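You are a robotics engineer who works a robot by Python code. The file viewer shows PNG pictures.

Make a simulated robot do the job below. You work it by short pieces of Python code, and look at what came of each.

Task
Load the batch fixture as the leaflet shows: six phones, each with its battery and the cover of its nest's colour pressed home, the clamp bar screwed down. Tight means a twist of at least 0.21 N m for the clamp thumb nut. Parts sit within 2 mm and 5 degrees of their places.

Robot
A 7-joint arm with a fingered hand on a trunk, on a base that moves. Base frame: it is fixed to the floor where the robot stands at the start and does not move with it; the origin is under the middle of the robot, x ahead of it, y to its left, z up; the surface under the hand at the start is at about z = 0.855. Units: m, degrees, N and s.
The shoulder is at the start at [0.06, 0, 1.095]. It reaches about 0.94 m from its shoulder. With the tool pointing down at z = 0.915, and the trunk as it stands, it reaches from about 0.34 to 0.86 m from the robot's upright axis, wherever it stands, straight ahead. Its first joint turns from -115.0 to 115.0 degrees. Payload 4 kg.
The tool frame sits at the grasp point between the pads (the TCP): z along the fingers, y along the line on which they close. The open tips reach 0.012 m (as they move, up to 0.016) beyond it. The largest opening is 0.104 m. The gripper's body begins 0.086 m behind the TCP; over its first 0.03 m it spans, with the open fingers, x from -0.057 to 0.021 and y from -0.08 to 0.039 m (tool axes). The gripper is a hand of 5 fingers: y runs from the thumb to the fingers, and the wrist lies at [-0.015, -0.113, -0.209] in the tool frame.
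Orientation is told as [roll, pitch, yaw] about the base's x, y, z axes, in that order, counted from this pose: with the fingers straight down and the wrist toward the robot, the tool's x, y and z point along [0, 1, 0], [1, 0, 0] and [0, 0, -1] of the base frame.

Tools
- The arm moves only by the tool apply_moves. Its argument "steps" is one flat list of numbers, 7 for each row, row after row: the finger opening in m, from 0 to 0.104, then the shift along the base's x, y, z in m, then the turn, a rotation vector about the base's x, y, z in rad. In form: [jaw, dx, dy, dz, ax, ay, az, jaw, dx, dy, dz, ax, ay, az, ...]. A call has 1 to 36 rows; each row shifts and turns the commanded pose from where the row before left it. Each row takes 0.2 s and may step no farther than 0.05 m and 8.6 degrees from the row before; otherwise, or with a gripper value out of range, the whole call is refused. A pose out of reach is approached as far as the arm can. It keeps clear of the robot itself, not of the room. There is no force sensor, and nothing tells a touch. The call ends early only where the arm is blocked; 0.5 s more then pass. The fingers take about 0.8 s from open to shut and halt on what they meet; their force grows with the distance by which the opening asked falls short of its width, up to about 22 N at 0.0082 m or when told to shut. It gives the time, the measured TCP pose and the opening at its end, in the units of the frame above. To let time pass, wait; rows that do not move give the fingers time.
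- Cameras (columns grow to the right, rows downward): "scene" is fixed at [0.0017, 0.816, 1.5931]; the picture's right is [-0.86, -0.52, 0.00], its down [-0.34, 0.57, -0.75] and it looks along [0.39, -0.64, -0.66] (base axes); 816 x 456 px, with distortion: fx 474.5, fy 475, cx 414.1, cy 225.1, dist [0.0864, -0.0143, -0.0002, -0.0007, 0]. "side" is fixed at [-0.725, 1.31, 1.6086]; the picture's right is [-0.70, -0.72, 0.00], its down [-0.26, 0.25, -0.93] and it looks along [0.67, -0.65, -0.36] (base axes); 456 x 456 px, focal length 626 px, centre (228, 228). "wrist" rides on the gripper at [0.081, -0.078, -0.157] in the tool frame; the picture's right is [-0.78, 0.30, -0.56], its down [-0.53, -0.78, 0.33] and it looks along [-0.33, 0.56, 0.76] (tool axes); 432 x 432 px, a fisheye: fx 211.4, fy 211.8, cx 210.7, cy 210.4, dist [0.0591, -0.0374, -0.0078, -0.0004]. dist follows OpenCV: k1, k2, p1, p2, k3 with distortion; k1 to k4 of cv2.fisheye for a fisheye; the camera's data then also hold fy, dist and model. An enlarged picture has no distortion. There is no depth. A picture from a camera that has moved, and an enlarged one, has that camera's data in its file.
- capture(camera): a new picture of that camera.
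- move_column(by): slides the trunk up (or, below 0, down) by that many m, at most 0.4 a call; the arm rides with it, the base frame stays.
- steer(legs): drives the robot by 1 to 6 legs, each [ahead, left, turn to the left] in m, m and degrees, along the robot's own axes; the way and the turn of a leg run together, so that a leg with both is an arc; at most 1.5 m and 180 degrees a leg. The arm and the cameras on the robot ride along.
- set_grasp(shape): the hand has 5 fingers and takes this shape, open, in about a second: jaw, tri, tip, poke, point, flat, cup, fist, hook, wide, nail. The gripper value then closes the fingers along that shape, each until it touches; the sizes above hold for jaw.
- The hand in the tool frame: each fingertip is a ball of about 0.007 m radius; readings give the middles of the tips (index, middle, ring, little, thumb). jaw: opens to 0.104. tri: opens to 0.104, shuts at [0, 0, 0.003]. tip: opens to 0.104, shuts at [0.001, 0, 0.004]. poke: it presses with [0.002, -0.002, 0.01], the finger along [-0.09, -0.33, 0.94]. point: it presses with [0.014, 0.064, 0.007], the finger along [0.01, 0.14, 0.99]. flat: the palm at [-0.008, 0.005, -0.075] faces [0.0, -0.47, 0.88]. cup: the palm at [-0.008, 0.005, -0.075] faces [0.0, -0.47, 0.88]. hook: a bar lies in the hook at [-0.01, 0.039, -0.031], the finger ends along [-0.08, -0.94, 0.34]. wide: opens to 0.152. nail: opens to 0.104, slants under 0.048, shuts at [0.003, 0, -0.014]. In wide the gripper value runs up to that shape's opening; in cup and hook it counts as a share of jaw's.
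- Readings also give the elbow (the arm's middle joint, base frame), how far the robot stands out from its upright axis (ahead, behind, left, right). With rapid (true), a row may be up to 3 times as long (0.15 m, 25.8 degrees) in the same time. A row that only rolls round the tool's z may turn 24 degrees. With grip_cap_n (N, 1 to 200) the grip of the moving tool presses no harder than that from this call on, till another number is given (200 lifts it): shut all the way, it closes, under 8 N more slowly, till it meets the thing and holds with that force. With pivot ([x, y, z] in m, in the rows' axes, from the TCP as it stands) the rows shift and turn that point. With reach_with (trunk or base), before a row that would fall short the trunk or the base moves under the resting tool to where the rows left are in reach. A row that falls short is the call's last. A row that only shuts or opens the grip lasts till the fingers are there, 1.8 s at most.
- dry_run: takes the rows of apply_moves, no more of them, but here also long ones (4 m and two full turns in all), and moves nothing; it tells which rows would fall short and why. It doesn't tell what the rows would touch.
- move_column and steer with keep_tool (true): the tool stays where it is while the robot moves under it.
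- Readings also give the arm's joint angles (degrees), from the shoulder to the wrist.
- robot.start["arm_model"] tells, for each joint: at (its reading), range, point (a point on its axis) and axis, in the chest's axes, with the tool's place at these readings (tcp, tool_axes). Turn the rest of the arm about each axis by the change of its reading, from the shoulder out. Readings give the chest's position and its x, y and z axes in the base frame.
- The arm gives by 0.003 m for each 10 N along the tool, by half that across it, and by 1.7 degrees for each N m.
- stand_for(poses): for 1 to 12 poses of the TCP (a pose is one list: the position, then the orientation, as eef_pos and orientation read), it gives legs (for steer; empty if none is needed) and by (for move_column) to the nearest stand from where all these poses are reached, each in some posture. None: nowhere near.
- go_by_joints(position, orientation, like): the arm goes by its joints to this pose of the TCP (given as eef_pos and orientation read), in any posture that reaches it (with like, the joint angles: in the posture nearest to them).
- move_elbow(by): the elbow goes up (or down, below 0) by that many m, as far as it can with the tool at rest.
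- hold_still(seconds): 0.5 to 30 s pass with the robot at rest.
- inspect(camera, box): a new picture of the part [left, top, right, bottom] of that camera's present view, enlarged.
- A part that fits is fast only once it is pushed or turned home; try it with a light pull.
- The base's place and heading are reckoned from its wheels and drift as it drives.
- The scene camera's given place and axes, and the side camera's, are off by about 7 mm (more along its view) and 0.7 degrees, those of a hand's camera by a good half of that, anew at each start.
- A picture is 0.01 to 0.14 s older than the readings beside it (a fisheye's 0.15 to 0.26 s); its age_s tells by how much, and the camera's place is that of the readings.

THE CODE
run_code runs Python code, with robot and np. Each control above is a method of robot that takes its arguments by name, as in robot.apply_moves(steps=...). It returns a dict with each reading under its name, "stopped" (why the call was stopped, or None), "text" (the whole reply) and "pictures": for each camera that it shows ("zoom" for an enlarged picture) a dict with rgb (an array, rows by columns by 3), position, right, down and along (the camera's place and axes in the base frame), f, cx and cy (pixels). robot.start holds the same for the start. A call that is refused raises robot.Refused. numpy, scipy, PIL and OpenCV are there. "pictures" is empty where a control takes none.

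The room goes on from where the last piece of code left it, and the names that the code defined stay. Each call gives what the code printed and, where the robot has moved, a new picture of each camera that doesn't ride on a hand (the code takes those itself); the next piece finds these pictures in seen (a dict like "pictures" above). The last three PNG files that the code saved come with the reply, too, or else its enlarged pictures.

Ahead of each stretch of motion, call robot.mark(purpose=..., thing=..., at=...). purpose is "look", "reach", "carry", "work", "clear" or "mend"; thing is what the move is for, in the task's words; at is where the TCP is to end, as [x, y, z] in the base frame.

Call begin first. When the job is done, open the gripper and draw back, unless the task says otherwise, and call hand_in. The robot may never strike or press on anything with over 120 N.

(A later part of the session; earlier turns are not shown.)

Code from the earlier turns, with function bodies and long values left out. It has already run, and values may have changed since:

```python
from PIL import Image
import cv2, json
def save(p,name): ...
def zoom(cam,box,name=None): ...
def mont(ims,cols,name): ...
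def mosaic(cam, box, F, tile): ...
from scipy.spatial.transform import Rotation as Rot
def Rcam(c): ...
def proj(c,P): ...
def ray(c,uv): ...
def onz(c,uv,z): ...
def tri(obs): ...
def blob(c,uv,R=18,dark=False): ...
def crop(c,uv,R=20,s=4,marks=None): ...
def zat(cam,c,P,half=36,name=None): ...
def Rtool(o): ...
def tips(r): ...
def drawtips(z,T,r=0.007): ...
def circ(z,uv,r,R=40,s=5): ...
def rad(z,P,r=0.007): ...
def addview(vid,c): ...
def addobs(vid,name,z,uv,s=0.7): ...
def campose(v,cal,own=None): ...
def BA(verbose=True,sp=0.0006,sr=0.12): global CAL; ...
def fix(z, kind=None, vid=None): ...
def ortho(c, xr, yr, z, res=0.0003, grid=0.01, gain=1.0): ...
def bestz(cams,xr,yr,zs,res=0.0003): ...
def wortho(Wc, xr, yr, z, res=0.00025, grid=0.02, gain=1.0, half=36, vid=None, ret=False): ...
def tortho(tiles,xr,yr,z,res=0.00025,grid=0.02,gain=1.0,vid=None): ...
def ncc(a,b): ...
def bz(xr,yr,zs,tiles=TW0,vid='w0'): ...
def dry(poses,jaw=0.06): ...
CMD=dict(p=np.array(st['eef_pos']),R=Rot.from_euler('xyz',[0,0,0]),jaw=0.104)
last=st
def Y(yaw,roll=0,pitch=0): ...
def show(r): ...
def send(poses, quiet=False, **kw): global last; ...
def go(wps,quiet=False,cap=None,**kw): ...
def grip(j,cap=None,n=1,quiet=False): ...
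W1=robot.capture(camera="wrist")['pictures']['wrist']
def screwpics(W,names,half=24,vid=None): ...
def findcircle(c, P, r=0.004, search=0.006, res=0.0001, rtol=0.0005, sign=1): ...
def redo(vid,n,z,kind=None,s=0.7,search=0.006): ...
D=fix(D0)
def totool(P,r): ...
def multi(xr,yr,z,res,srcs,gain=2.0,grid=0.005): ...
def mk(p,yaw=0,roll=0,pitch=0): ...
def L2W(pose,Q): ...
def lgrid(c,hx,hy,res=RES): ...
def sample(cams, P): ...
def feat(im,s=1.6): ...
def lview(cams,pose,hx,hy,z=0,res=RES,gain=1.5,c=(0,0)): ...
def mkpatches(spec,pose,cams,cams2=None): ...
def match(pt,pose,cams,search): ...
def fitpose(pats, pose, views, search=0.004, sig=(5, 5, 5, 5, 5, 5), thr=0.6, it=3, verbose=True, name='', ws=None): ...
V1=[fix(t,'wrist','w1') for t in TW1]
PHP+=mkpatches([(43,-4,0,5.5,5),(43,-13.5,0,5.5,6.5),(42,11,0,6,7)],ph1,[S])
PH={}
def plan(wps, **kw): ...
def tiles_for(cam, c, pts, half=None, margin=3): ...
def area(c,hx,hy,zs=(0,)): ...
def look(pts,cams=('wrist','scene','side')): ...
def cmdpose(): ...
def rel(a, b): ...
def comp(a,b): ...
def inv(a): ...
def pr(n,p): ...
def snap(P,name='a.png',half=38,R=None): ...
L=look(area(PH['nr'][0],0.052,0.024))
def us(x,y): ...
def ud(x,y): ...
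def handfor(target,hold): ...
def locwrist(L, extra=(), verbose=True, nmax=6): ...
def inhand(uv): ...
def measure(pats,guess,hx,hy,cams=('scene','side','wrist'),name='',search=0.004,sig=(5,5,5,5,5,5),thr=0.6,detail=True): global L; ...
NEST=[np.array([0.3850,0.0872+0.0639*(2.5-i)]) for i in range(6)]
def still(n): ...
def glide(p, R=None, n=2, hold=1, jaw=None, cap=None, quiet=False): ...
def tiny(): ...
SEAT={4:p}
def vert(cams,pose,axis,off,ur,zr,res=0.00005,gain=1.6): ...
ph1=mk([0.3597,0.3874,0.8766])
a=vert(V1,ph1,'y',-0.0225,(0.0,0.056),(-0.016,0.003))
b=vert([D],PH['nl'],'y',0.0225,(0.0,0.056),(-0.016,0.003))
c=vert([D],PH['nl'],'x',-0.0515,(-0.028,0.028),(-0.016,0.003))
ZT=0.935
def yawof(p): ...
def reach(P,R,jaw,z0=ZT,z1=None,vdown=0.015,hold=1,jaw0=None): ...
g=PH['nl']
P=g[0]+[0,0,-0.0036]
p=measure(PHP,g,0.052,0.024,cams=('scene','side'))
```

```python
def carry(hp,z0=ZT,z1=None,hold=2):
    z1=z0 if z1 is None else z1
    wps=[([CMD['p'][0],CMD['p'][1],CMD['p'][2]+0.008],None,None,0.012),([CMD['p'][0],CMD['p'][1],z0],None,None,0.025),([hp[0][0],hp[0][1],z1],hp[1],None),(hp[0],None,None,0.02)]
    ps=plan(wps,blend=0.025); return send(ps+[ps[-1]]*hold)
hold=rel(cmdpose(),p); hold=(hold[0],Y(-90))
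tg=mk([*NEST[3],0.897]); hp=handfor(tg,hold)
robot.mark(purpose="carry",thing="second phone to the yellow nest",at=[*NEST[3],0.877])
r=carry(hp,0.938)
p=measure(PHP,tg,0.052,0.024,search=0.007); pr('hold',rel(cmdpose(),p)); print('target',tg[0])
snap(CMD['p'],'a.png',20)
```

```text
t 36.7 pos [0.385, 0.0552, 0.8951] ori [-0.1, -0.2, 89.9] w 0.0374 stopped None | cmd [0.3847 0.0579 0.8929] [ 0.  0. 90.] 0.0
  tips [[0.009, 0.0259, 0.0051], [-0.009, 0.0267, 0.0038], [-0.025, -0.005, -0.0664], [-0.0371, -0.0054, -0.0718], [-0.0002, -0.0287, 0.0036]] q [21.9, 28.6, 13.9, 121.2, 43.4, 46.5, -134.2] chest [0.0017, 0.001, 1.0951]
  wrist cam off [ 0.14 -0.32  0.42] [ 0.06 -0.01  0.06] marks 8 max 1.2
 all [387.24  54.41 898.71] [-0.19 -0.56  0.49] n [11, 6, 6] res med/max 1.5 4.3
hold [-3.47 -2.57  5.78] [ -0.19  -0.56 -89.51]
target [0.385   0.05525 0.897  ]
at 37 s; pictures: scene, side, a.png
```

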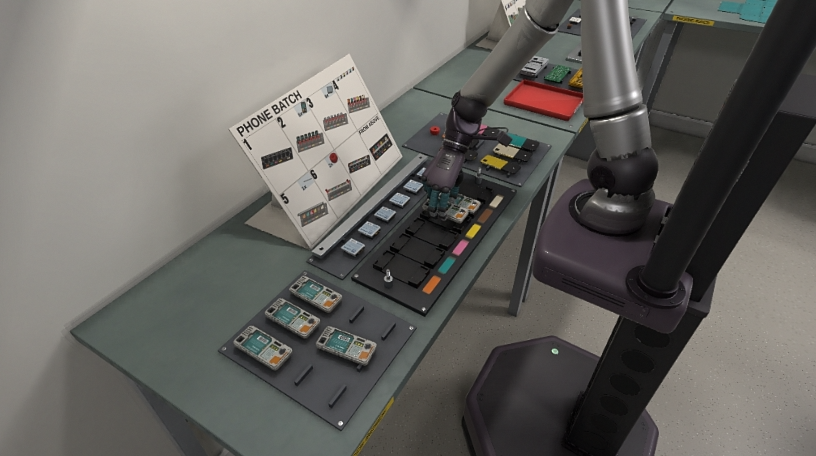

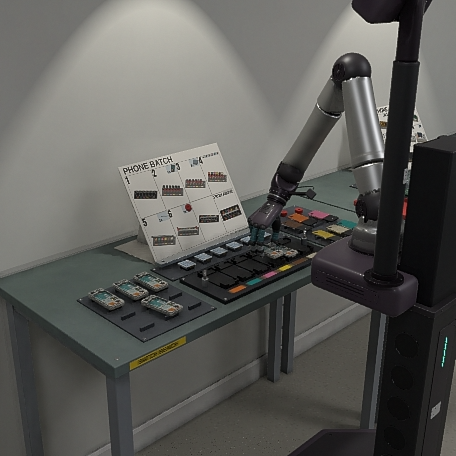

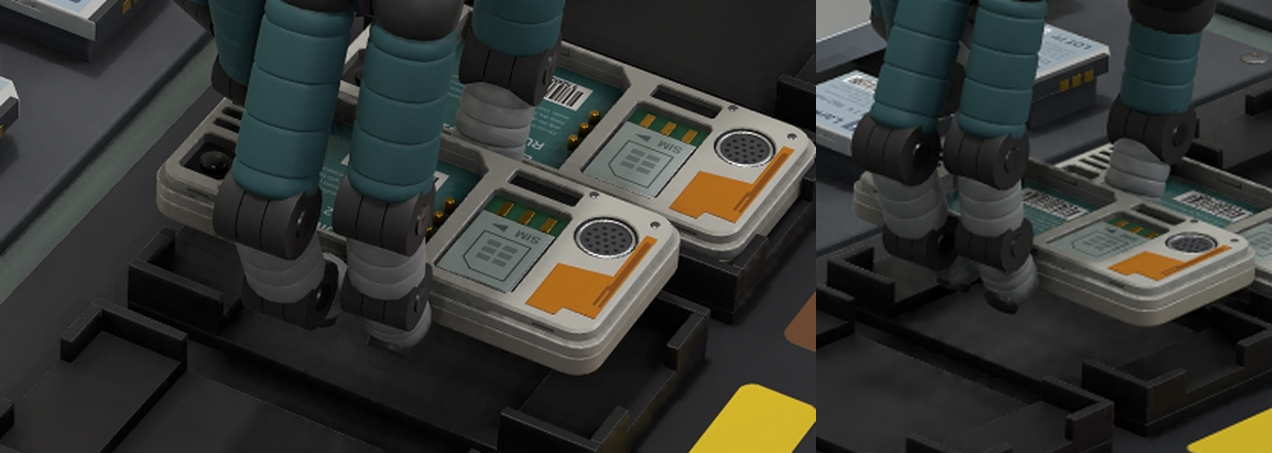

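```python
def moveobj(p,tg,n=3,hold=2,quiet=True):
    hp=handfor(tg,rel(cmdpose(),p)); return glide(*hp,n=n,hold=hold,quiet=quiet)
def err(p,tg): 
    e=(p[0]-tg[0])*1e3; a=(p[1]*tg[1].inv()).as_rotvec(degrees=True); print('   err',e.round(2),a.round(2)); return e,a
NEST=[np.array([0.3849,0.0873+0.0639*(2.5-i)]) for i in range(6)]
tg=mk([*NEST[3],0.8872])
moveobj(p,tg,n=4); p=measure(PHP,tg,0.052,0.024); err(p,tg); tiny()
```

```text
wrist cam off [-0.5  -1.52 -0.38] [ 0.    0.03 -0.04] marks 8 max 1.2
 all [384.26  54.78 885.33] [-0.02  0.84  0.12] n [11, 6, 6] res med/max 0.5 2.2
   err [-0.64 -0.57 -1.87] [-0.02  0.84  0.12]
at 38 s; pictures: scene, side, t.png
```

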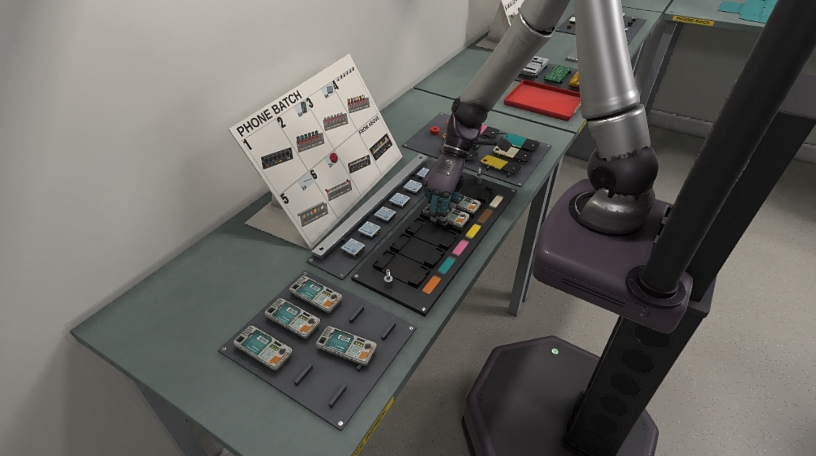

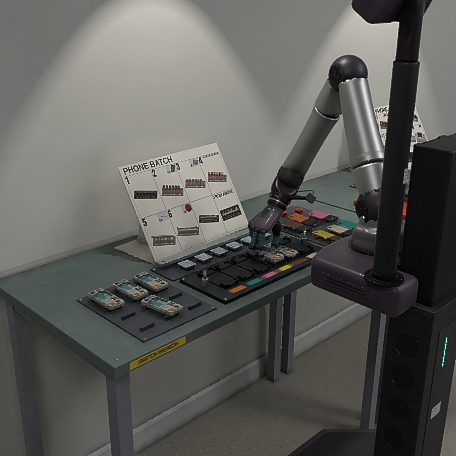

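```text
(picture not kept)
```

```python
HL=[]
def handerr():
    c=L['wloc'][0]; Rc=Rcam(c)
    global HE
    if 'HE' not in globals():
        W=fix(W1,'wrist','w1'); h=(np.array([0.3590,0.3895,0.9145]),Y(90)); HE=rel(h,(W['position'],Rot.from_matrix(Rcam(W).T)))
    h=comp((c['position'],Rot.from_matrix(Rc.T)),inv(HE)); e=(h[0]-CMD['p'])*1e3; a=(h[1]*CMD['R'].inv()).as_rotvec(degrees=True)
    HL.append((cmdpose(),h,last['joint angles'])); print('   hand-cmd',e.round(2),a.round(2)); return h
h=handerr(); pr('true hold',rel(h,p))
r=glide(CMD['p']+[0.0007,0.0006,0.0003],n=1,hold=1)
p=measure(PHP,tg,0.052,0.024); err(p,tg); h=handerr(); pr('true hold',rel(h,p)); tiny()
```

```text
hand-cmd [-0.45 -3.76  0.71] [0.02 0.01 0.03]
true hold [-0.3  -2.38  3.19] [ -0.22   0.27 -89.42]
t 38.9 pos [0.3822, 0.0581, 0.8819] ori [0.6, -0.2, 89.5] w 0.0374 stopped None | cmd [0.383  0.0595 0.8818] [ 0.56 -0.18 89.51] 0.0
  tips [[0.009, 0.0259, 0.0051], [-0.009, 0.0267, 0.0038], [-0.025, -0.005, -0.0664], [-0.0371, -0.0054, -0.0718], [-0.0002, -0.0287, 0.0036]] q [20.7, 30.6, 12.8, 121.4, 44.9, 45.3, -135.6] chest [0.0018, 0.0011, 1.095]
  wrist cam off [-0.29 -1.9   1.27] [-0.02  0.02 -0.04] marks 8 max 1.2
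 all [384.57  55.94 885.38] [-0.11  0.62  0.05] n [11, 6, 7] res med/max 0.6 2.4
   err [-0.33  0.59 -1.82] [-0.11  0.62  0.06]
   hand-cmd [-0.81 -3.19  0.44] [ 0.03 -0.04  0.03]
true hold [-0.3  -2.35  3.19] [ -0.33   0.1  -89.49]
at 39 s; pictures: scene, side, t.png
```

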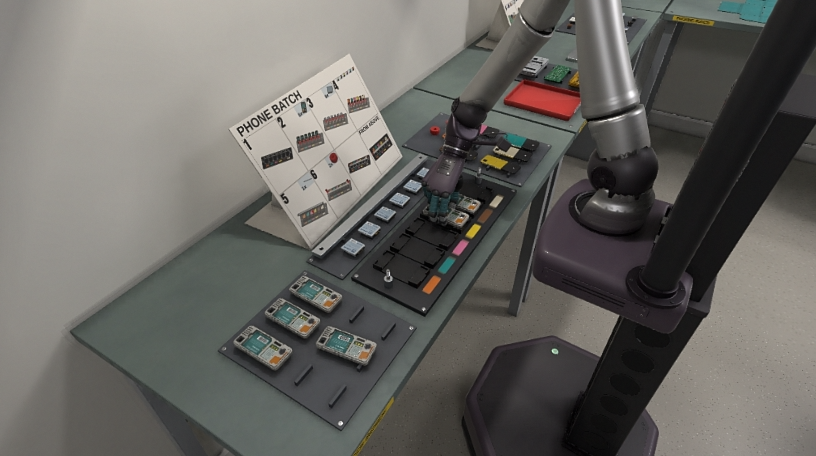

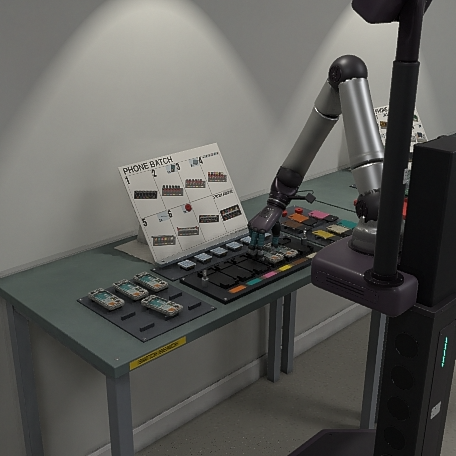

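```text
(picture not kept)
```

```python
c0=CMD['p']+[0.0004,-0.0003,0]; Rn=Y(0,0,-0.4)*CMD['R']
r=send([(c0+[0,0,dz],Rn,0.0) for dz in (-0.0003,-0.002,-0.004,-0.005,-0.005)],quiet=True)
tg=mk([*NEST[3],0.880])
p=measure(PHP,tg,0.052,0.024); e,a=err(p,tg); h=handerr(); snap(CMD['p'],'a.png',20)
```

```text
wrist cam off [-0.21 -1.22  0.98] [0.06 0.01 0.03] marks 8 max 1.1
 all [385.46  56.02 881.75] [-0.15 -0.79  0.01] n [11, 7, 7] res med/max 0.5 1.9
   err [0.56 0.67 1.75] [-0.15 -0.79  0.  ]
   hand-cmd [-0.2  -2.38  1.72] [-0.18 -0.31  0.04]
at 41 s; pictures: scene, side, a.png
```

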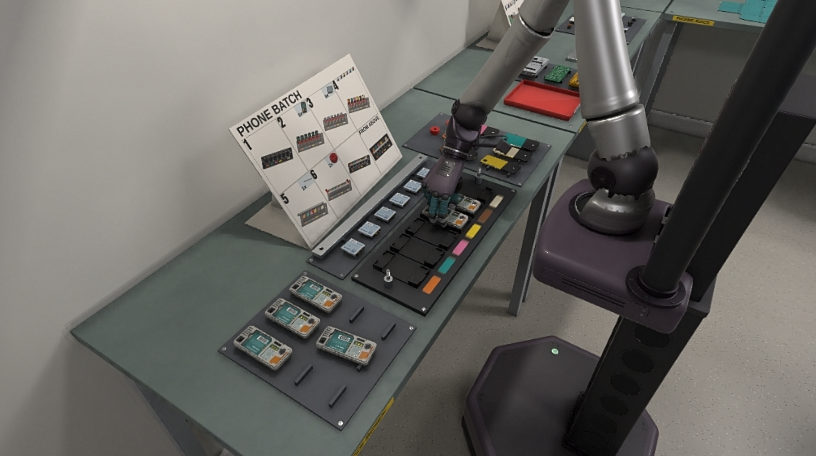

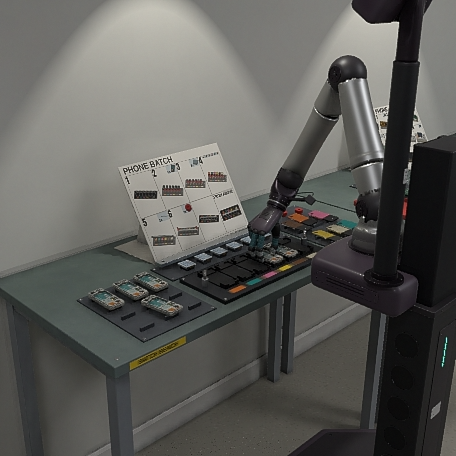

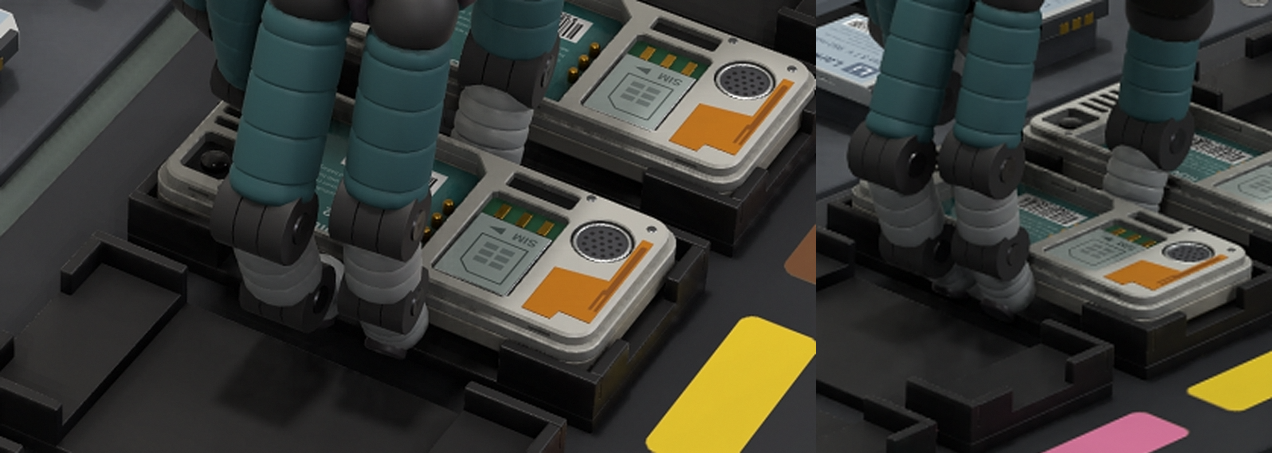

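```python
robot.mark(purpose="clear",thing="second phone",at=[0.384,0.06,0.935])
r=send([(CMD['p']+[0,0.0005,0.0005],CMD['R'],0.048)]*3)
p=measure(PHP,tg,0.052,0.024,cams=('scene','side')); e,a=err(p,tg)
if p[0][2]<0.8812:
    g=PH['nm']; P=g[0]+[0,0,-0.003]
    robot.mark(purpose="reach",thing="third phone",at=P.tolist())
    r=reach(P,Y(90+yawof(g)),0.056)
    SEAT[3]=measure(PHP,tg,0.052,0.024,cams=('scene','side'),name='seated')
    r=grip(0.0,cap=14)
    p=measure(PHP,g,0.052,0.024,cams=('scene','side'))
    pr('hold',rel(cmdpose(),p))
snap(CMD['p'],'a.png',20)
```

```text
t 42.6 pos [0.3826, 0.0586, 0.8773] ori [0.0, 0.0, 89.6] w 0.0484 stopped None | cmd [0.3834 0.0597 0.8773] [ 0.16 -0.18 89.51] 0.048
  tips [[0.0088, 0.0314, 0.0045], [-0.0088, 0.0307, 0.0038], [-0.0254, -0.0078, -0.0557], [-0.035, -0.0078, -0.0637], [0.0002, -0.032, 0.0026]] q [20.9, 31.1, 13.2, 121.8, 45.6, 44.0, -136.7] chest [0.0017, 0.001, 1.095]
 all [384.9   56.19 880.36] [ 0.77 -0.06  0.13] n [6, 8] res med/max 0.6 1.8
   err [-0.    0.84  0.36] [ 0.77 -0.06  0.13]
t 47.2 pos [0.3642, 0.4562, 0.8761] ori [-0.1, 0.1, 99.2] w 0.0547 stopped None | cmd [0.3659 0.4576 0.8737] [ 0.   0.  99.1] 0.056
  tips [[0.0094, 0.035, 0.0034], [-0.009, 0.0347, 0.0036], [-0.0254, -0.0078, -0.0557], [-0.0376, -0.0087, -0.062], [-0.0001, -0.0356, 0.0039]] q [-30.7, 46.5, 21.1, 93.1, 37.1, 25.3, -88.1] chest [0.0007, 0.0018, 1.0942]
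seated all [384.86  56.16 880.42] [ 0.13 -0.02 -0.01] n [13, 10] res med/max 0.5 1.8
t 48.5 pos [0.3643, 0.456, 0.8766] ori [-0.1, 0.2, 99.2] w 0.0395 stopped None | cmd [0.3659 0.4576 0.8737] [ 0.   0.  99.1] 0.0
  tips [[0.0089, 0.0271, 0.004], [-0.0073, 0.027, 0.0033], [-0.0254, -0.0074, -0.0593], [-0.0362, -0.007, -0.0649], [0.0005, -0.0277, 0.0034]] q [-30.7, 46.4, 21.0, 93.0, 37.0, 25.4, -88.0] chest [0.0007, 0.0017, 1.0943]
 all [366.34 455.07 876.87] [ 1.81 -0.19  8.72] n [8, 7] res med/max 0.5 2.1
hold [-2.61 -0.02  3.18] [  1.81  -0.19 -90.38]
at 48 s; pictures: scene, side, a.png
```

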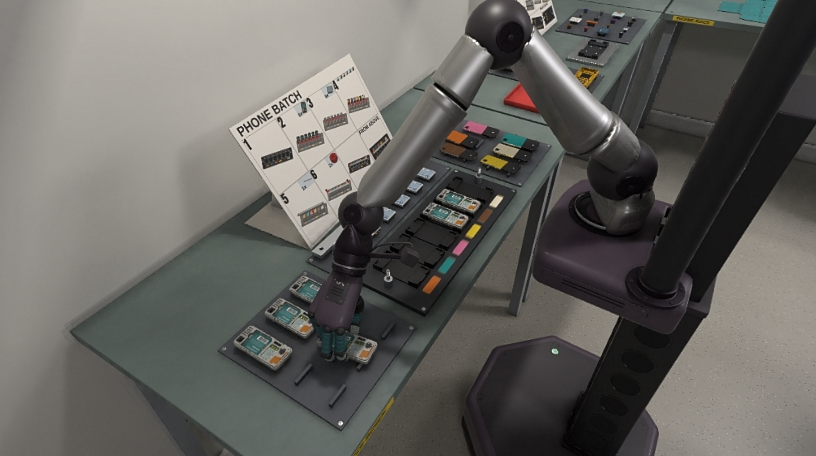

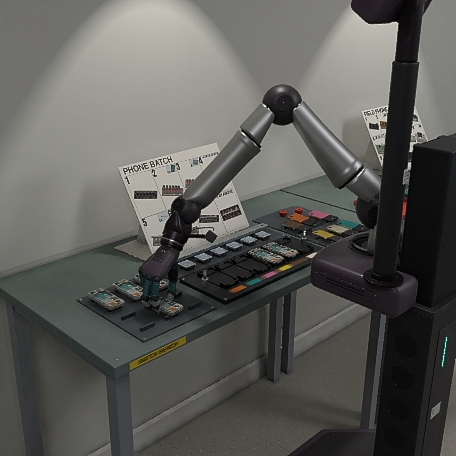

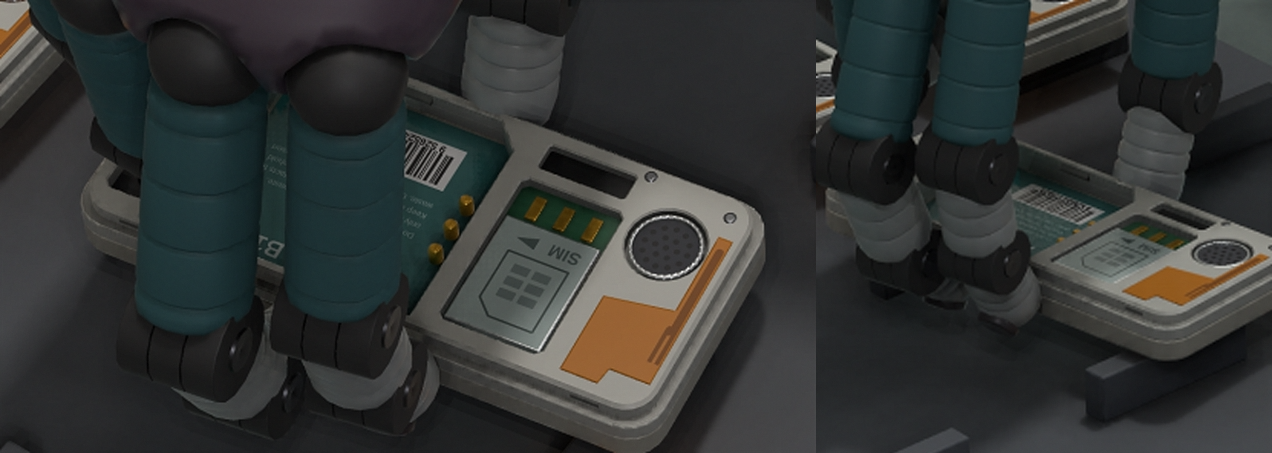

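```python
robot.mark(purpose="mend",thing="third phone",at=(CMD['p']+[0,0,-0.0025]).tolist())
r=grip(0.050,quiet=True)
r=glide(CMD['p']+[0,0,-0.0025],n=1,hold=1)
W=robot.capture(camera='wrist')['pictures']['wrist']
def handcam(W=None):
    if W is None: W=robot.capture(camera='wrist')['pictures']['wrist']
    c=fix(W,'wrist'); return comp((c['position'],Rot.from_matrix(Rcam(c).T)),inv(HE))
pr('hand by camera reading',handcam(W))
r=grip(0.0,cap=14)
p=measure(PHP,p,0.052,0.024); h=handerr(); pr('true hold',rel(h,p)); snap(CMD['p'],'a.png',20)
```

```text
t 50.4 pos [0.3639, 0.4572, 0.8718] ori [-0.1, 0.1, 99.2] w 0.0496 stopped None | cmd [0.3659 0.4576 0.8712] [ 0.   0.  99.1] 0.05
  tips [[0.0085, 0.0323, 0.0039], [-0.0081, 0.0322, 0.0039], [-0.0243, -0.007, -0.0554], [-0.0358, -0.008, -0.0616], [0.0, -0.0335, 0.0028]] q [-30.6, 46.9, 21.2, 93.0, 37.1, 25.0, -88.3] chest [0.0008, 0.0019, 1.0942]
hand by camera reading [364.75 456.74 872.75] [-0.17  0.13 99.16]
t 51.6 pos [0.3639, 0.4571, 0.8716] ori [-0.1, 0.1, 99.2] w 0.04 stopped None | cmd [0.3659 0.4576 0.8712] [ 0.   0.  99.1] 0.0
  tips [[0.0077, 0.0274, 0.0041], [-0.0088, 0.0271, 0.0035], [-0.0252, -0.0069, -0.0606], [-0.0365, -0.0068, -0.067], [-0.0003, -0.0278, 0.0033]] q [-30.6, 46.9, 21.2, 93.0, 37.1, 25.0, -88.3] chest [0.0008, 0.0019, 1.0942]
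  wrist cam off [-0.03 -0.98  0.08] [-0.05  0.    0.  ] marks 1 max 0.1
 all [366.32 456.12 876.52] [-0.15  0.08  8.74] n [11, 8, 7] res med/max 0.5 2.7
   hand-cmd [-1.29 -2.18  1.38] [-0.13 -0.18  0.06]
true hold [ 0.37 -1.8   3.95] [ 1.000e-02  2.400e-01 -9.041e+01]
at 52 s; pictures: scene, side, a.png
```

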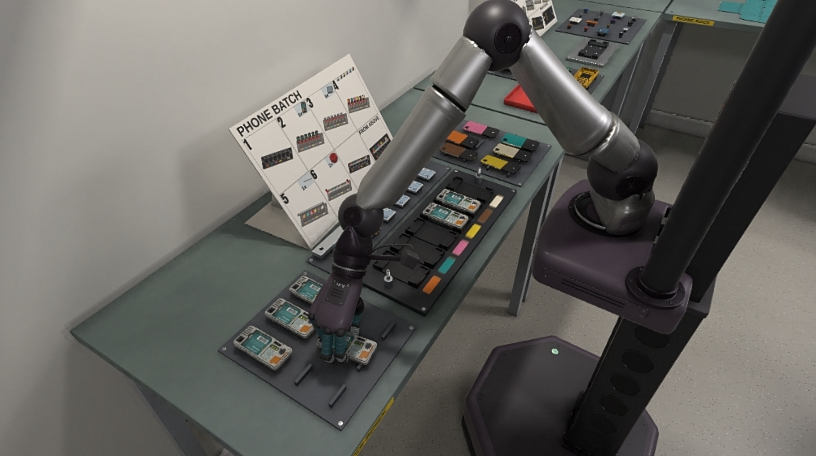

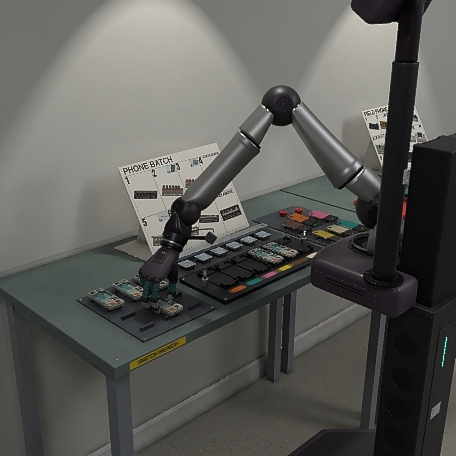

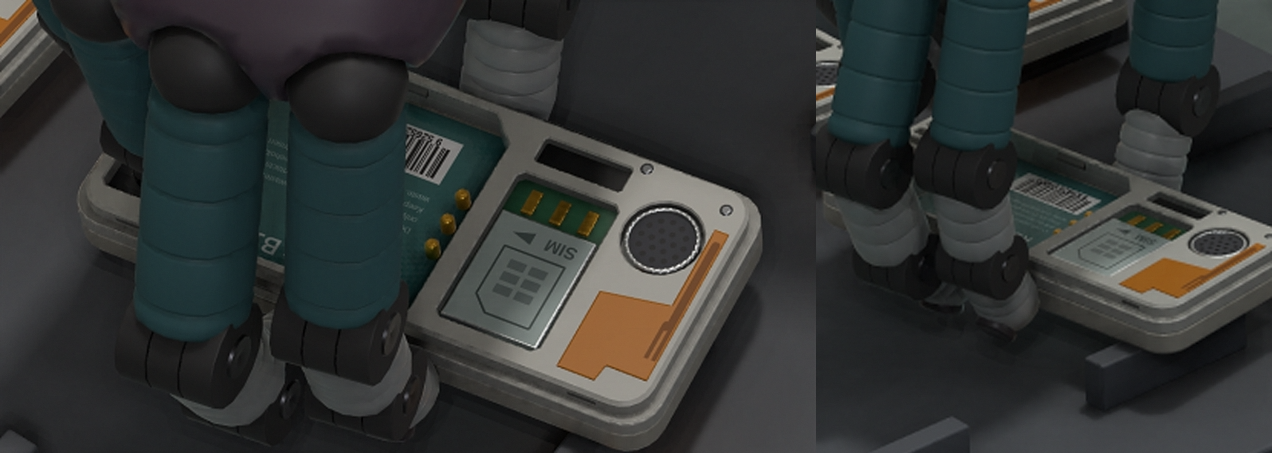

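```python
NEST=[np.array([0.3849,0.0875+0.0639*(2.5-i)]) for i in range(6)]
OFF=np.array([-0.0003,-0.0030,0.0012])   # hand's usual offset from the command at the fixture
def phone_hover(i,p,h):
    hold=rel(h,p)
    tg=mk([*NEST[i],0.893]); hp=handfor(tg,hold); hp=(hp[0]-OFF,hp[1])
    r=carry(hp,0.938)
    p=measure(PHP,tg,0.052,0.024,search=0.006); err(p,tg); h=handerr(); pr('true hold',rel(h,p))
    return p
robot.mark(purpose="carry",thing="third phone to the pink nest",at=[*NEST[2],0.877])
p=phone_hover(2,p,h)
tg=mk([*NEST[2],0.8885])
moveobj(p,tg,n=2); p=measure(PHP,tg,0.052,0.024); err(p,tg); h=handerr(); tiny()
```

```text
t 55.4 pos [0.3809, 0.1214, 0.8898] ori [-0.5, -0.2, 90.5] w 0.0399 stopped None | cmd [0.3834 0.1221 0.8878] [-2.400e-01  1.000e-02  9.041e+01] 0.0
  tips [[0.0077, 0.0274, 0.0041], [-0.0088, 0.0271, 0.0035], [-0.0245, -0.0045, -0.0648], [-0.037, -0.0049, -0.0699], [-0.0003, -0.0278, 0.0033]] q [14.8, 29.1, 18.0, 122.9, 48.7, 39.4, -130.9] chest [0.001, 0.0012, 1.095]
  wrist cam off [-0.41 -2.14 -0.05] [ 0.08  0.13 -0.06] marks 9 max 2.3
 all [383.52 118.92 893.24] [ 0.56 -1.63  0.49] n [11, 7, 7] res med/max 0.8 2.7
   err [-1.38 -0.53  0.24] [ 0.57 -1.63  0.49]
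   hand-cmd [-1.89 -3.46  1.83] [ 0.14 -0.31  0.15]
true hold [ 0.3  -2.04  3.55] [  0.44  -1.07 -90.08]
  wrist cam off [ 0.32 -0.85 -0.56] [ 0.37  0.04 -0.05] marks 9 max 2.0
 all [384.83 120.12 887.44] [ 0.14  0.1  -0.15] n [11, 8, 7] res med/max 1.6 4.4
   err [-0.07  0.67 -1.06] [ 0.14  0.1  -0.15]
   hand-cmd [-1.65 -2.56  0.46] [ 0.27 -0.    0.06]
at 56 s; pictures: scene, side, t.png
```

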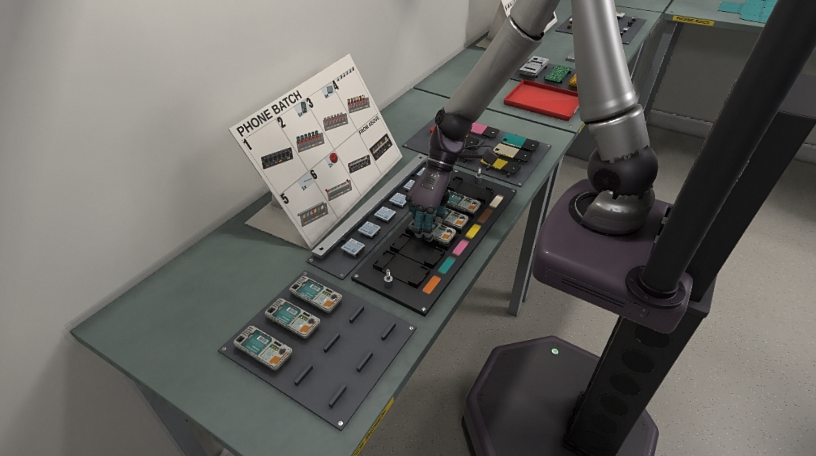

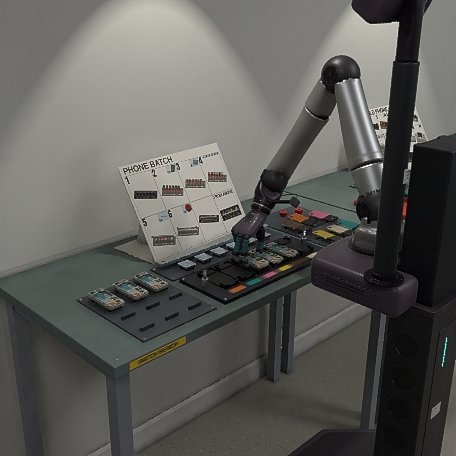

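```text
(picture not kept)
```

```python
def insert(p,i,ztop=0.8815,bias=(0,0)):
    tg=mk([NEST[i][0]+bias[0],NEST[i][1]+bias[1],p[0][2]]); hp=handfor(tg,rel(cmdpose(),p)); d=ztop-p[0][2]
    r=send([(hp[0]+[0,0,d*s],hp[1],CMD['jaw']) for s in (0.03,0.25,0.6,0.9,1,1)],quiet=True)
    tg=mk([*NEST[i],0.8803]); p=measure(PHP,mk([*NEST[i],ztop]),0.052,0.024); e,a=err(p,tg); h=handerr()
    ok=e[2]+abs(a[1])*0.9+abs(a[0])*0.4<4.4
    print('in nest',ok); return p,ok
p,ok=insert(p,2,bias=(0,-0.0001))
if ok:
    robot.mark(purpose="clear",thing="third phone",at=[0.384,0.124,0.935])
    r=send([(CMD['p']+[0,0.0003,0.0003],CMD['R'],0.048)]*3,quiet=True)
    p=measure(PHP,mk([*NEST[2],0.8803]),0.052,0.024,cams=('scene','side'))
snap(CMD['p'],'a.png',20)
```

```text
wrist cam off [-0.15 -1.94  0.11] [ 0.02  0.09 -0.  ] marks 9 max 2.0
 all [385.57 119.65 883.27] [ 0.22 -3.42 -0.01] n [11, 8, 7] res med/max 0.5 1.8
   err [0.67 0.2  2.97] [ 0.22 -3.42 -0.01]
   hand-cmd [-0.83 -2.31  2.42] [ 0.15 -0.01 -0.05]
in nest False
at 58 s; pictures: scene, side, a.png
```

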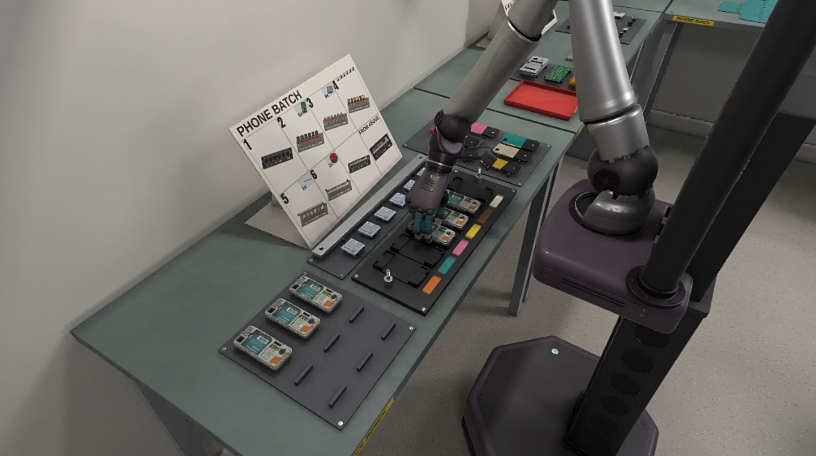

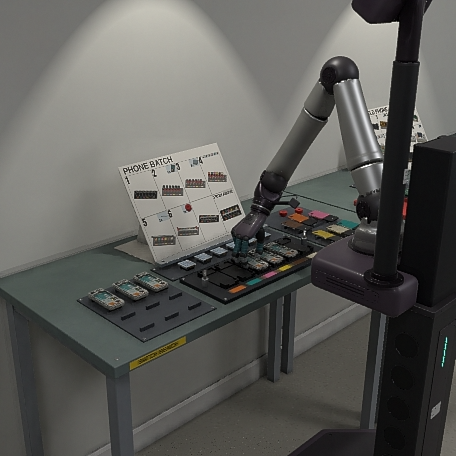

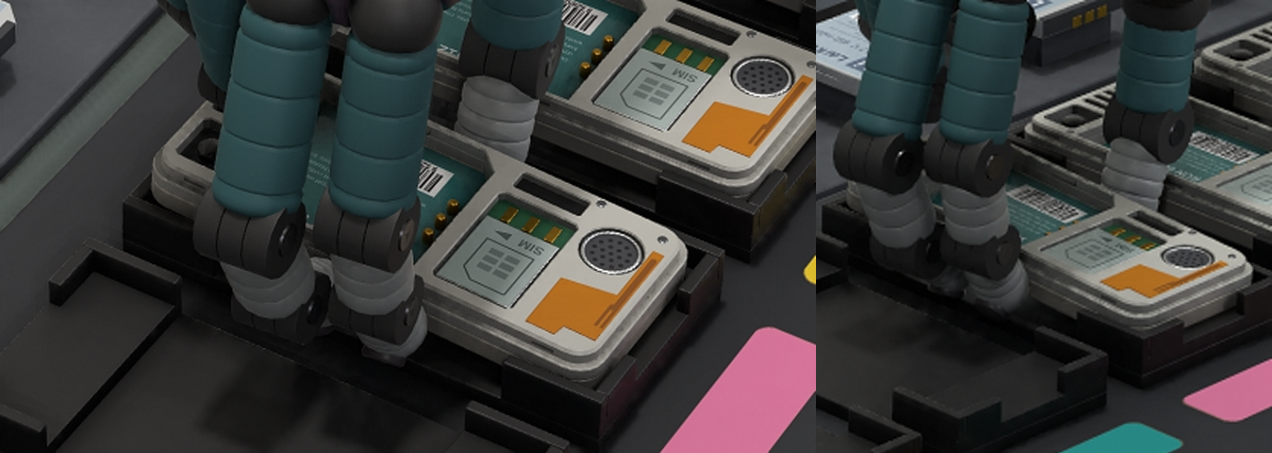

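```python
robot.mark(purpose="mend",thing="third phone into the pink nest",at=[0.383,0.122,0.877])
c0=CMD['p']+[-0.0014,0,0]; Rn=CMD['R']
r=send([(CMD['p']+[-0.0005,0,0.002],Rn,0),(c0+[0,0,0.0022],Rn,0),(c0+[0,0,0.0022],Rn,0),(c0+[0,0,0.001],Y(0,0,0.7)*Rn,0),(c0,Y(0,0,1)*Rn,0),(c0,Y(0,0,1)*Rn,0)],quiet=True)
tg=mk([*NEST[2],0.8803]); p=measure(PHP,p,0.052,0.024); e,a=err(p,tg); h=handerr()
ok=e[2]+abs(a[1])*0.9+abs(a[0])*0.4<4.4
if ok:
    robot.mark(purpose="clear",thing="third phone",at=[0.384,0.124,0.935])
    r=send([(CMD['p']+[0,0.0003,0.0003],CMD['R'],0.048)]*3,quiet=True)
    p=measure(PHP,tg,0.052,0.024,cams=('scene','side'))
tiny()
```

```text
wrist cam off [-0.22 -2.59  1.12] [ 0.01  0.08 -0.01] marks 9 max 2.0
 all [385.21 118.97 882.04] [-0.32  0.17 -0.08] n [11, 8, 7] res med/max 0.7 2.3
   err [ 0.31 -0.48  1.74] [-0.32  0.17 -0.08]
   hand-cmd [-0.15 -2.97  1.31] [-0.13 -0.36 -0.09]
 all [385.06 119.05 880.4 ] [ 0.45 -0.04  0.21] n [8, 8] res med/max 0.6 1.7
at 61 s; pictures: scene, side, t.png
```

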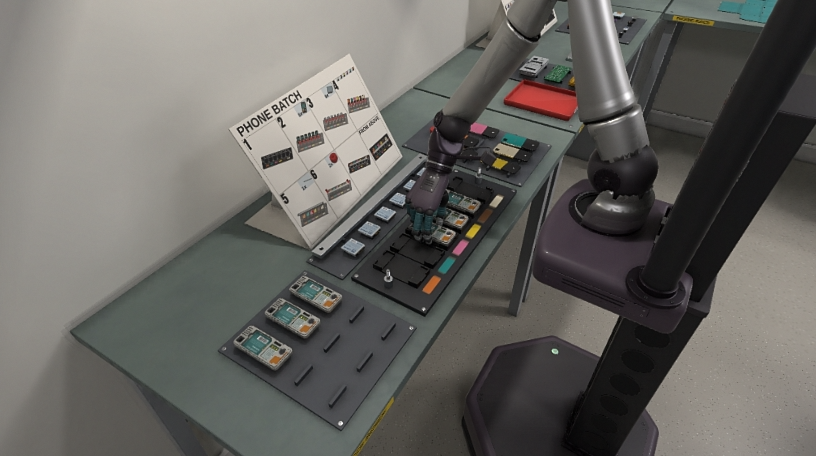

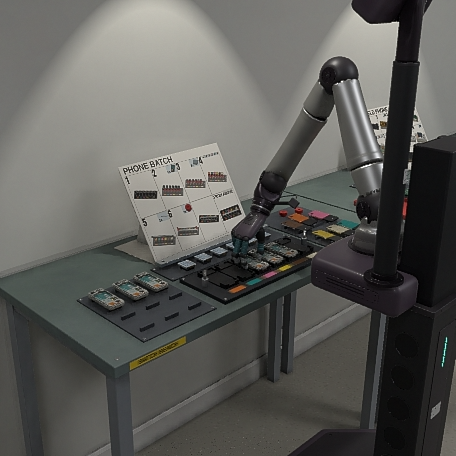

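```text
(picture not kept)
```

```python
g=PH['fl']; P=g[0]+[0,0,-0.0032]; OFFP=np.array([-0.0012,-0.0015,0.0008])
robot.mark(purpose="reach",thing="fourth phone",at=P.tolist())
def reach(P,R,jaw,z0=ZT,z1=None,hold=1,jaw0=None):
    z1=z0 if z1 is None else z1
    wps=[([CMD['p'][0],CMD['p'][1],z0],None,jaw0,0.025),([P[0],P[1],z1],R,jaw),(P,None,None,0.022)]
    ps=plan(wps,blend=0.025); return send(ps+[ps[-1]]*hold)
r=reach(P-OFFP+[0,0,0.008],Y(90+yawof(g)),0.054,hold=0)
def hc(): h=handcam(); print('cam hand-cmd',((h[0]-CMD['p'])*1e3).round(2),'eef-cmd',((np.array(last['eef_pos'])-CMD['p'])*1e3).round(1),'t',last['t']); return h
hc()
last=robot.hold_still(seconds=0.8); h=hc()
SEAT[2]=measure(PHP,mk([*NEST[2],0.8803]),0.052,0.024,cams=('scene','side'),name='seated'); tiny()
```

```text
t 64.6 pos [0.4873, 0.5376, 0.8804] ori [0.1, 0.0, 90.3] w 0.0528 stopped None | cmd [0.4908 0.5387 0.8806] [ 0.    0.   90.07] 0.054
  tips [[0.0092, 0.034, 0.0041], [-0.0093, 0.0337, 0.0033], [-0.0245, -0.0077, -0.0546], [-0.0362, -0.0083, -0.0619], [0.0001, -0.0347, 0.0035]] q [-39.5, 61.6, 8.8, 58.2, 31.3, 38.9, -69.3] chest [0.0017, 0.0026, 1.0952]
cam hand-cmd [-3.52  0.01  0.14] eef-cmd [-3.5 -1.1 -0.2] t 64.6
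cam hand-cmd [-3.32 -0.2   0.09] eef-cmd [-3.3 -1.3 -0.2] t 65.4
seated all [385.03 119.12 880.45] [ 0.1  -0.    0.23] n [14, 10] res med/max 0.5 1.8
at 65 s; pictures: scene, side, t.png
```

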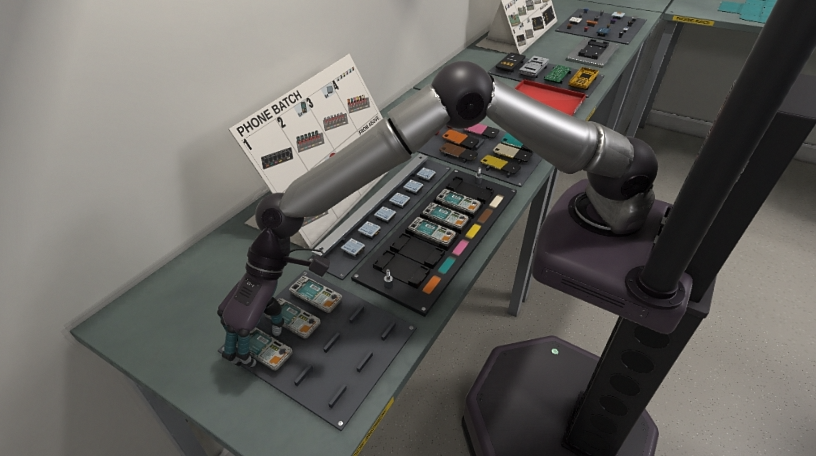

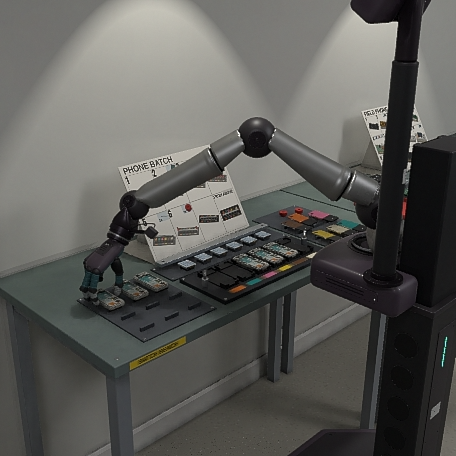

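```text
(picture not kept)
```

```python
def hand_by_part(pats,g,hx,hy):
    global L
    L=look(area(g[0],hx,hy),('wrist',)); q=fitpose(pats,g,[L['wrist']],sig=(4,4,4,0.1,0.1,0.15),name='seen',search=0.005)
    h=handcam(L['W']); h=(h[0]+g[0]-q[0],h[1]); print('   hand-cmd',((h[0]-CMD['p'])*1e3).round(2)); return h
def pick_phone(g,dx=0.0,dz=-0.0032):
    h=hand_by_part(PHP,g,0.05,0.022); P=L2W(g,[dx,0,dz])
    r=glide(CMD['p']+P-h[0],n=2,hold=0,quiet=True)
    r=grip(0.0,cap=14)
    L_=look(area(g[0],0.05,0.022),('wrist',)); q=fitpose(PHP,g,[L_['wrist']],name='in hand'); hold=rel(handcam(L_['W']),q); pr('true hold',hold)
    return hold
hold=pick_phone(g); tiny()
```

```text
seen [489.77 539.04 876.36] [ 0.02 -0.01  0.1 ] n [11] res med/max 0.3 0.6
   hand-cmd [-3.51 -2.04  0.33]
t 67.4 pos [0.4912, 0.5393, 0.8731] ori [0.1, 0.0, 90.3] w 0.0404 stopped None | cmd [0.4931 0.5392 0.8731] [ 0.    0.   90.07] 0.0
  tips [[0.0091, 0.0274, 0.0041], [-0.0093, 0.027, 0.0021], [-0.0243, -0.0067, -0.0589], [-0.0358, -0.0082, -0.0654], [0.0003, -0.0279, 0.003]] q [-39.2, 62.7, 9.0, 57.4, 31.3, 38.7, -69.7] chest [0.0017, 0.0026, 1.0951]
in hand [490.6  539.06 875.74] [ 0.37 -0.14  0.62] n [11] res med/max 0.1 0.4
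true hold [0.29 0.85 3.07] [ 4.80e-01 -3.00e-02 -8.97e+01]
at 67 s; pictures: scene, side, t.png
```

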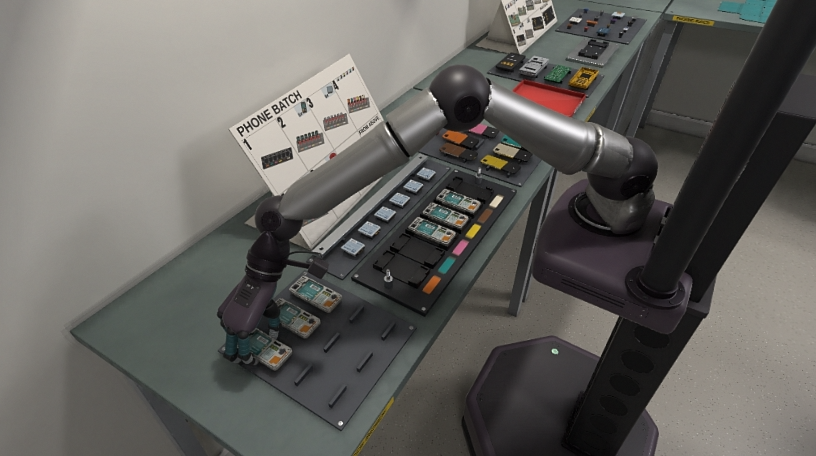

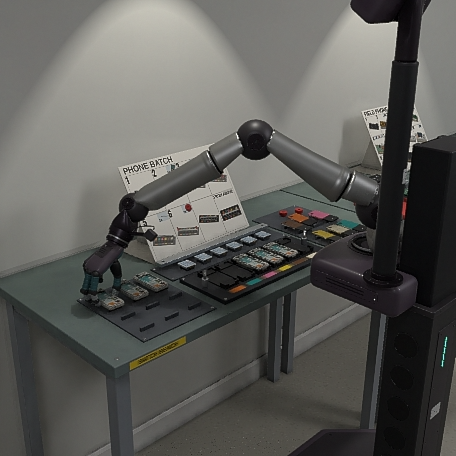

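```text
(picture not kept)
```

```python
OFF=np.array([-0.0012,-0.0030,0.0015])
def phone_hover(i,hold,z0=0.938):
    tg=mk([*NEST[i],0.8935],0,0,-1.5); hp=handfor(tg,hold); hp=(hp[0]-OFF,hp[1])
    r=carry(hp,z0,hold=1)
    p=measure(PHP,tg,0.052,0.024,search=0.006); err(p,tg); h=handerr(); pr('true hold',rel(h,p))
    tg=mk([NEST[i][0]-0.0002,NEST[i][1]-0.0003,0.8895],0,0,-1.5)
    moveobj(p,tg,n=2,hold=1); p=measure(PHP,tg,0.052,0.024); err(p,tg); h=handerr()
    return p
def insert(p,i,ztop=0.8812,by=0.0):
    hd=rel(cmdpose(),p); x,y=NEST[i]; y+=by; z=p[0][2]
    seq=[(-0.0002,z-0.0002,-1.5),(-0.0002,0.8866,-1.5),(-0.0002,0.8856,-1.5),(-0.0012,0.8854,-1.5),(-0.0012,0.8845,-1.0),(-0.0009,(0.8845+ztop)/2,-0.3),(-0.0006,ztop,0),(-0.0006,ztop,0)]
    r=send([(*handfor(mk([x+dx,y,zz],0,0,pt),hd),CMD['jaw']) for dx,zz,pt in seq],quiet=True)
    tg=mk([*NEST[i],0.8803]); p=measure(PHP,mk([*NEST[i],ztop+0.001]),0.052,0.024); e,a=err(p,tg); h=handerr()
    ok=e[2]+abs(a[1])*0.9+abs(a[0])*0.4<4.6
    print('in nest',ok); return p,ok
robot.mark(purpose="carry",thing="fourth phone to the teal nest",at=[*NEST[1],0.877])
p=phone_hover(1,hold); tiny()
```

```text
t 71.1 pos [0.3856, 0.1855, 0.8904] ori [-1.2, 0.8, 90.1] w 0.0392 stopped None | cmd [0.387 0.186 0.889] [-1.47  0.47 89.69] 0.0
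  tips [[0.0084, 0.0269, 0.0037], [-0.0086, 0.0275, 0.004], [-0.0254, -0.0044, -0.0658], [-0.038, -0.0056, -0.071], [0.0003, -0.0279, 0.003]] q [8.0, 30.3, 23.5, 121.6, 50.9, 31.1, -123.4] chest [0.0012, 0.0002, 1.0939]
  wrist cam off [ 0.05 -3.07  2.71] [0.07 0.05 0.03] marks 7 max 2.9
 all [384.36 184.03 893.36] [-0.12 -1.59 -0.18] n [11, 8, 7] res med/max 1.8 6.3
   err [-0.54  0.68 -0.14] [-0.12 -0.09 -0.18]
   hand-cmd [-1.9  -2.54  2.23] [-0.14 -0.07  0.31]
true hold [0.52 0.72 2.2 ] [ 4.800e-01 -5.000e-02 -9.019e+01]
  wrist cam off [-0.15 -1.51  1.5 ] [0.09 0.07 0.  ] marks 7 max 2.6
 all [386.04 183.41 889.28] [-0.28 -1.23 -0.12] n [11, 8, 7] res med/max 0.8 2.0
   err [ 1.34  0.36 -0.22] [-0.27  0.27 -0.13]
   hand-cmd [-0.36 -1.97  1.5 ] [-0.3  -0.07  0.04]
at 72 s; pictures: scene, side, t.png
```

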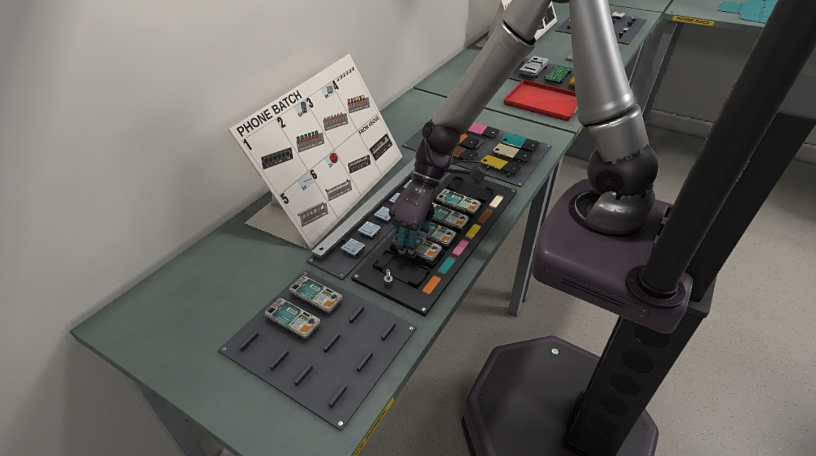

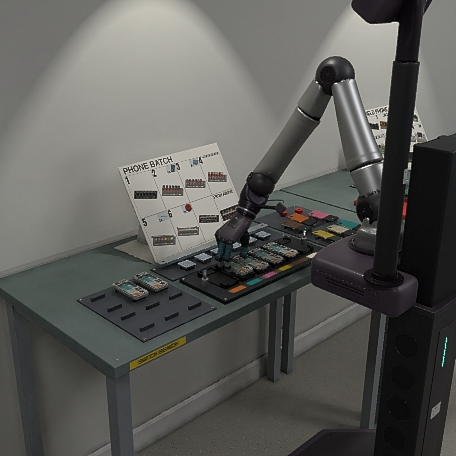

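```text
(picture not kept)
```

```python
def release_phone(i,name,dy=0.0003,jaw=0.048):
    robot.mark(purpose="clear",thing=name,at=[*NEST[i],0.935])
    r=send([(CMD['p']+[0,dy,0.0003],CMD['R'],jaw)]*3,quiet=True)
    return measure(PHP,mk([*NEST[i],0.8803]),0.052,0.024,cams=('scene','side'),name='released')
p,ok=insert(p,1)
if ok: p=release_phone(1,"fourth phone")
tiny()
```

```text
wrist cam off [-0.95 -2.13  1.69] [0.12 0.14 0.05] marks 7 max 2.6
 all [384.7 183.8 882. ] [0.19 1.89 0.02] n [11, 8, 8] res med/max 0.6 2.1
   err [-0.2   0.45  1.7 ] [0.19 1.89 0.01]
   hand-cmd [-0.54 -1.42  2.06] [-0.04 -0.17 -0.1 ]
in nest True
released all [384.31 183.76 880.33] [ 0.44 -0.05  0.03] n [8, 7] res med/max 0.6 1.6
at 76 s; pictures: scene, side, t.png
```

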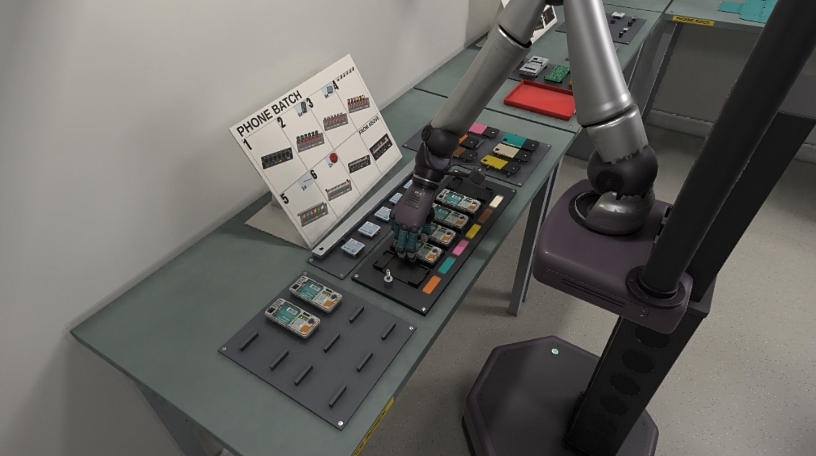

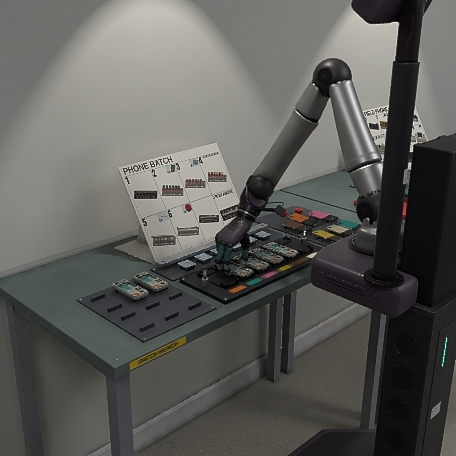

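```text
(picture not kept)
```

```python
Lr=look(area([0.42,0.465,0.866],0.13,0.10),('scene',))
im,_=sample(Lr['scene'],lgrid((0.43,0.465,0.866),0.125,0.11,0.00025)); 
im=tortho(Lr['scene_raw'],(0.30,0.56),(0.35,0.58),0.866,0.00025,0.01,2.0); Image.fromarray(im).save('a.png')
```

```text
at 76 s; pictures: a.png
```

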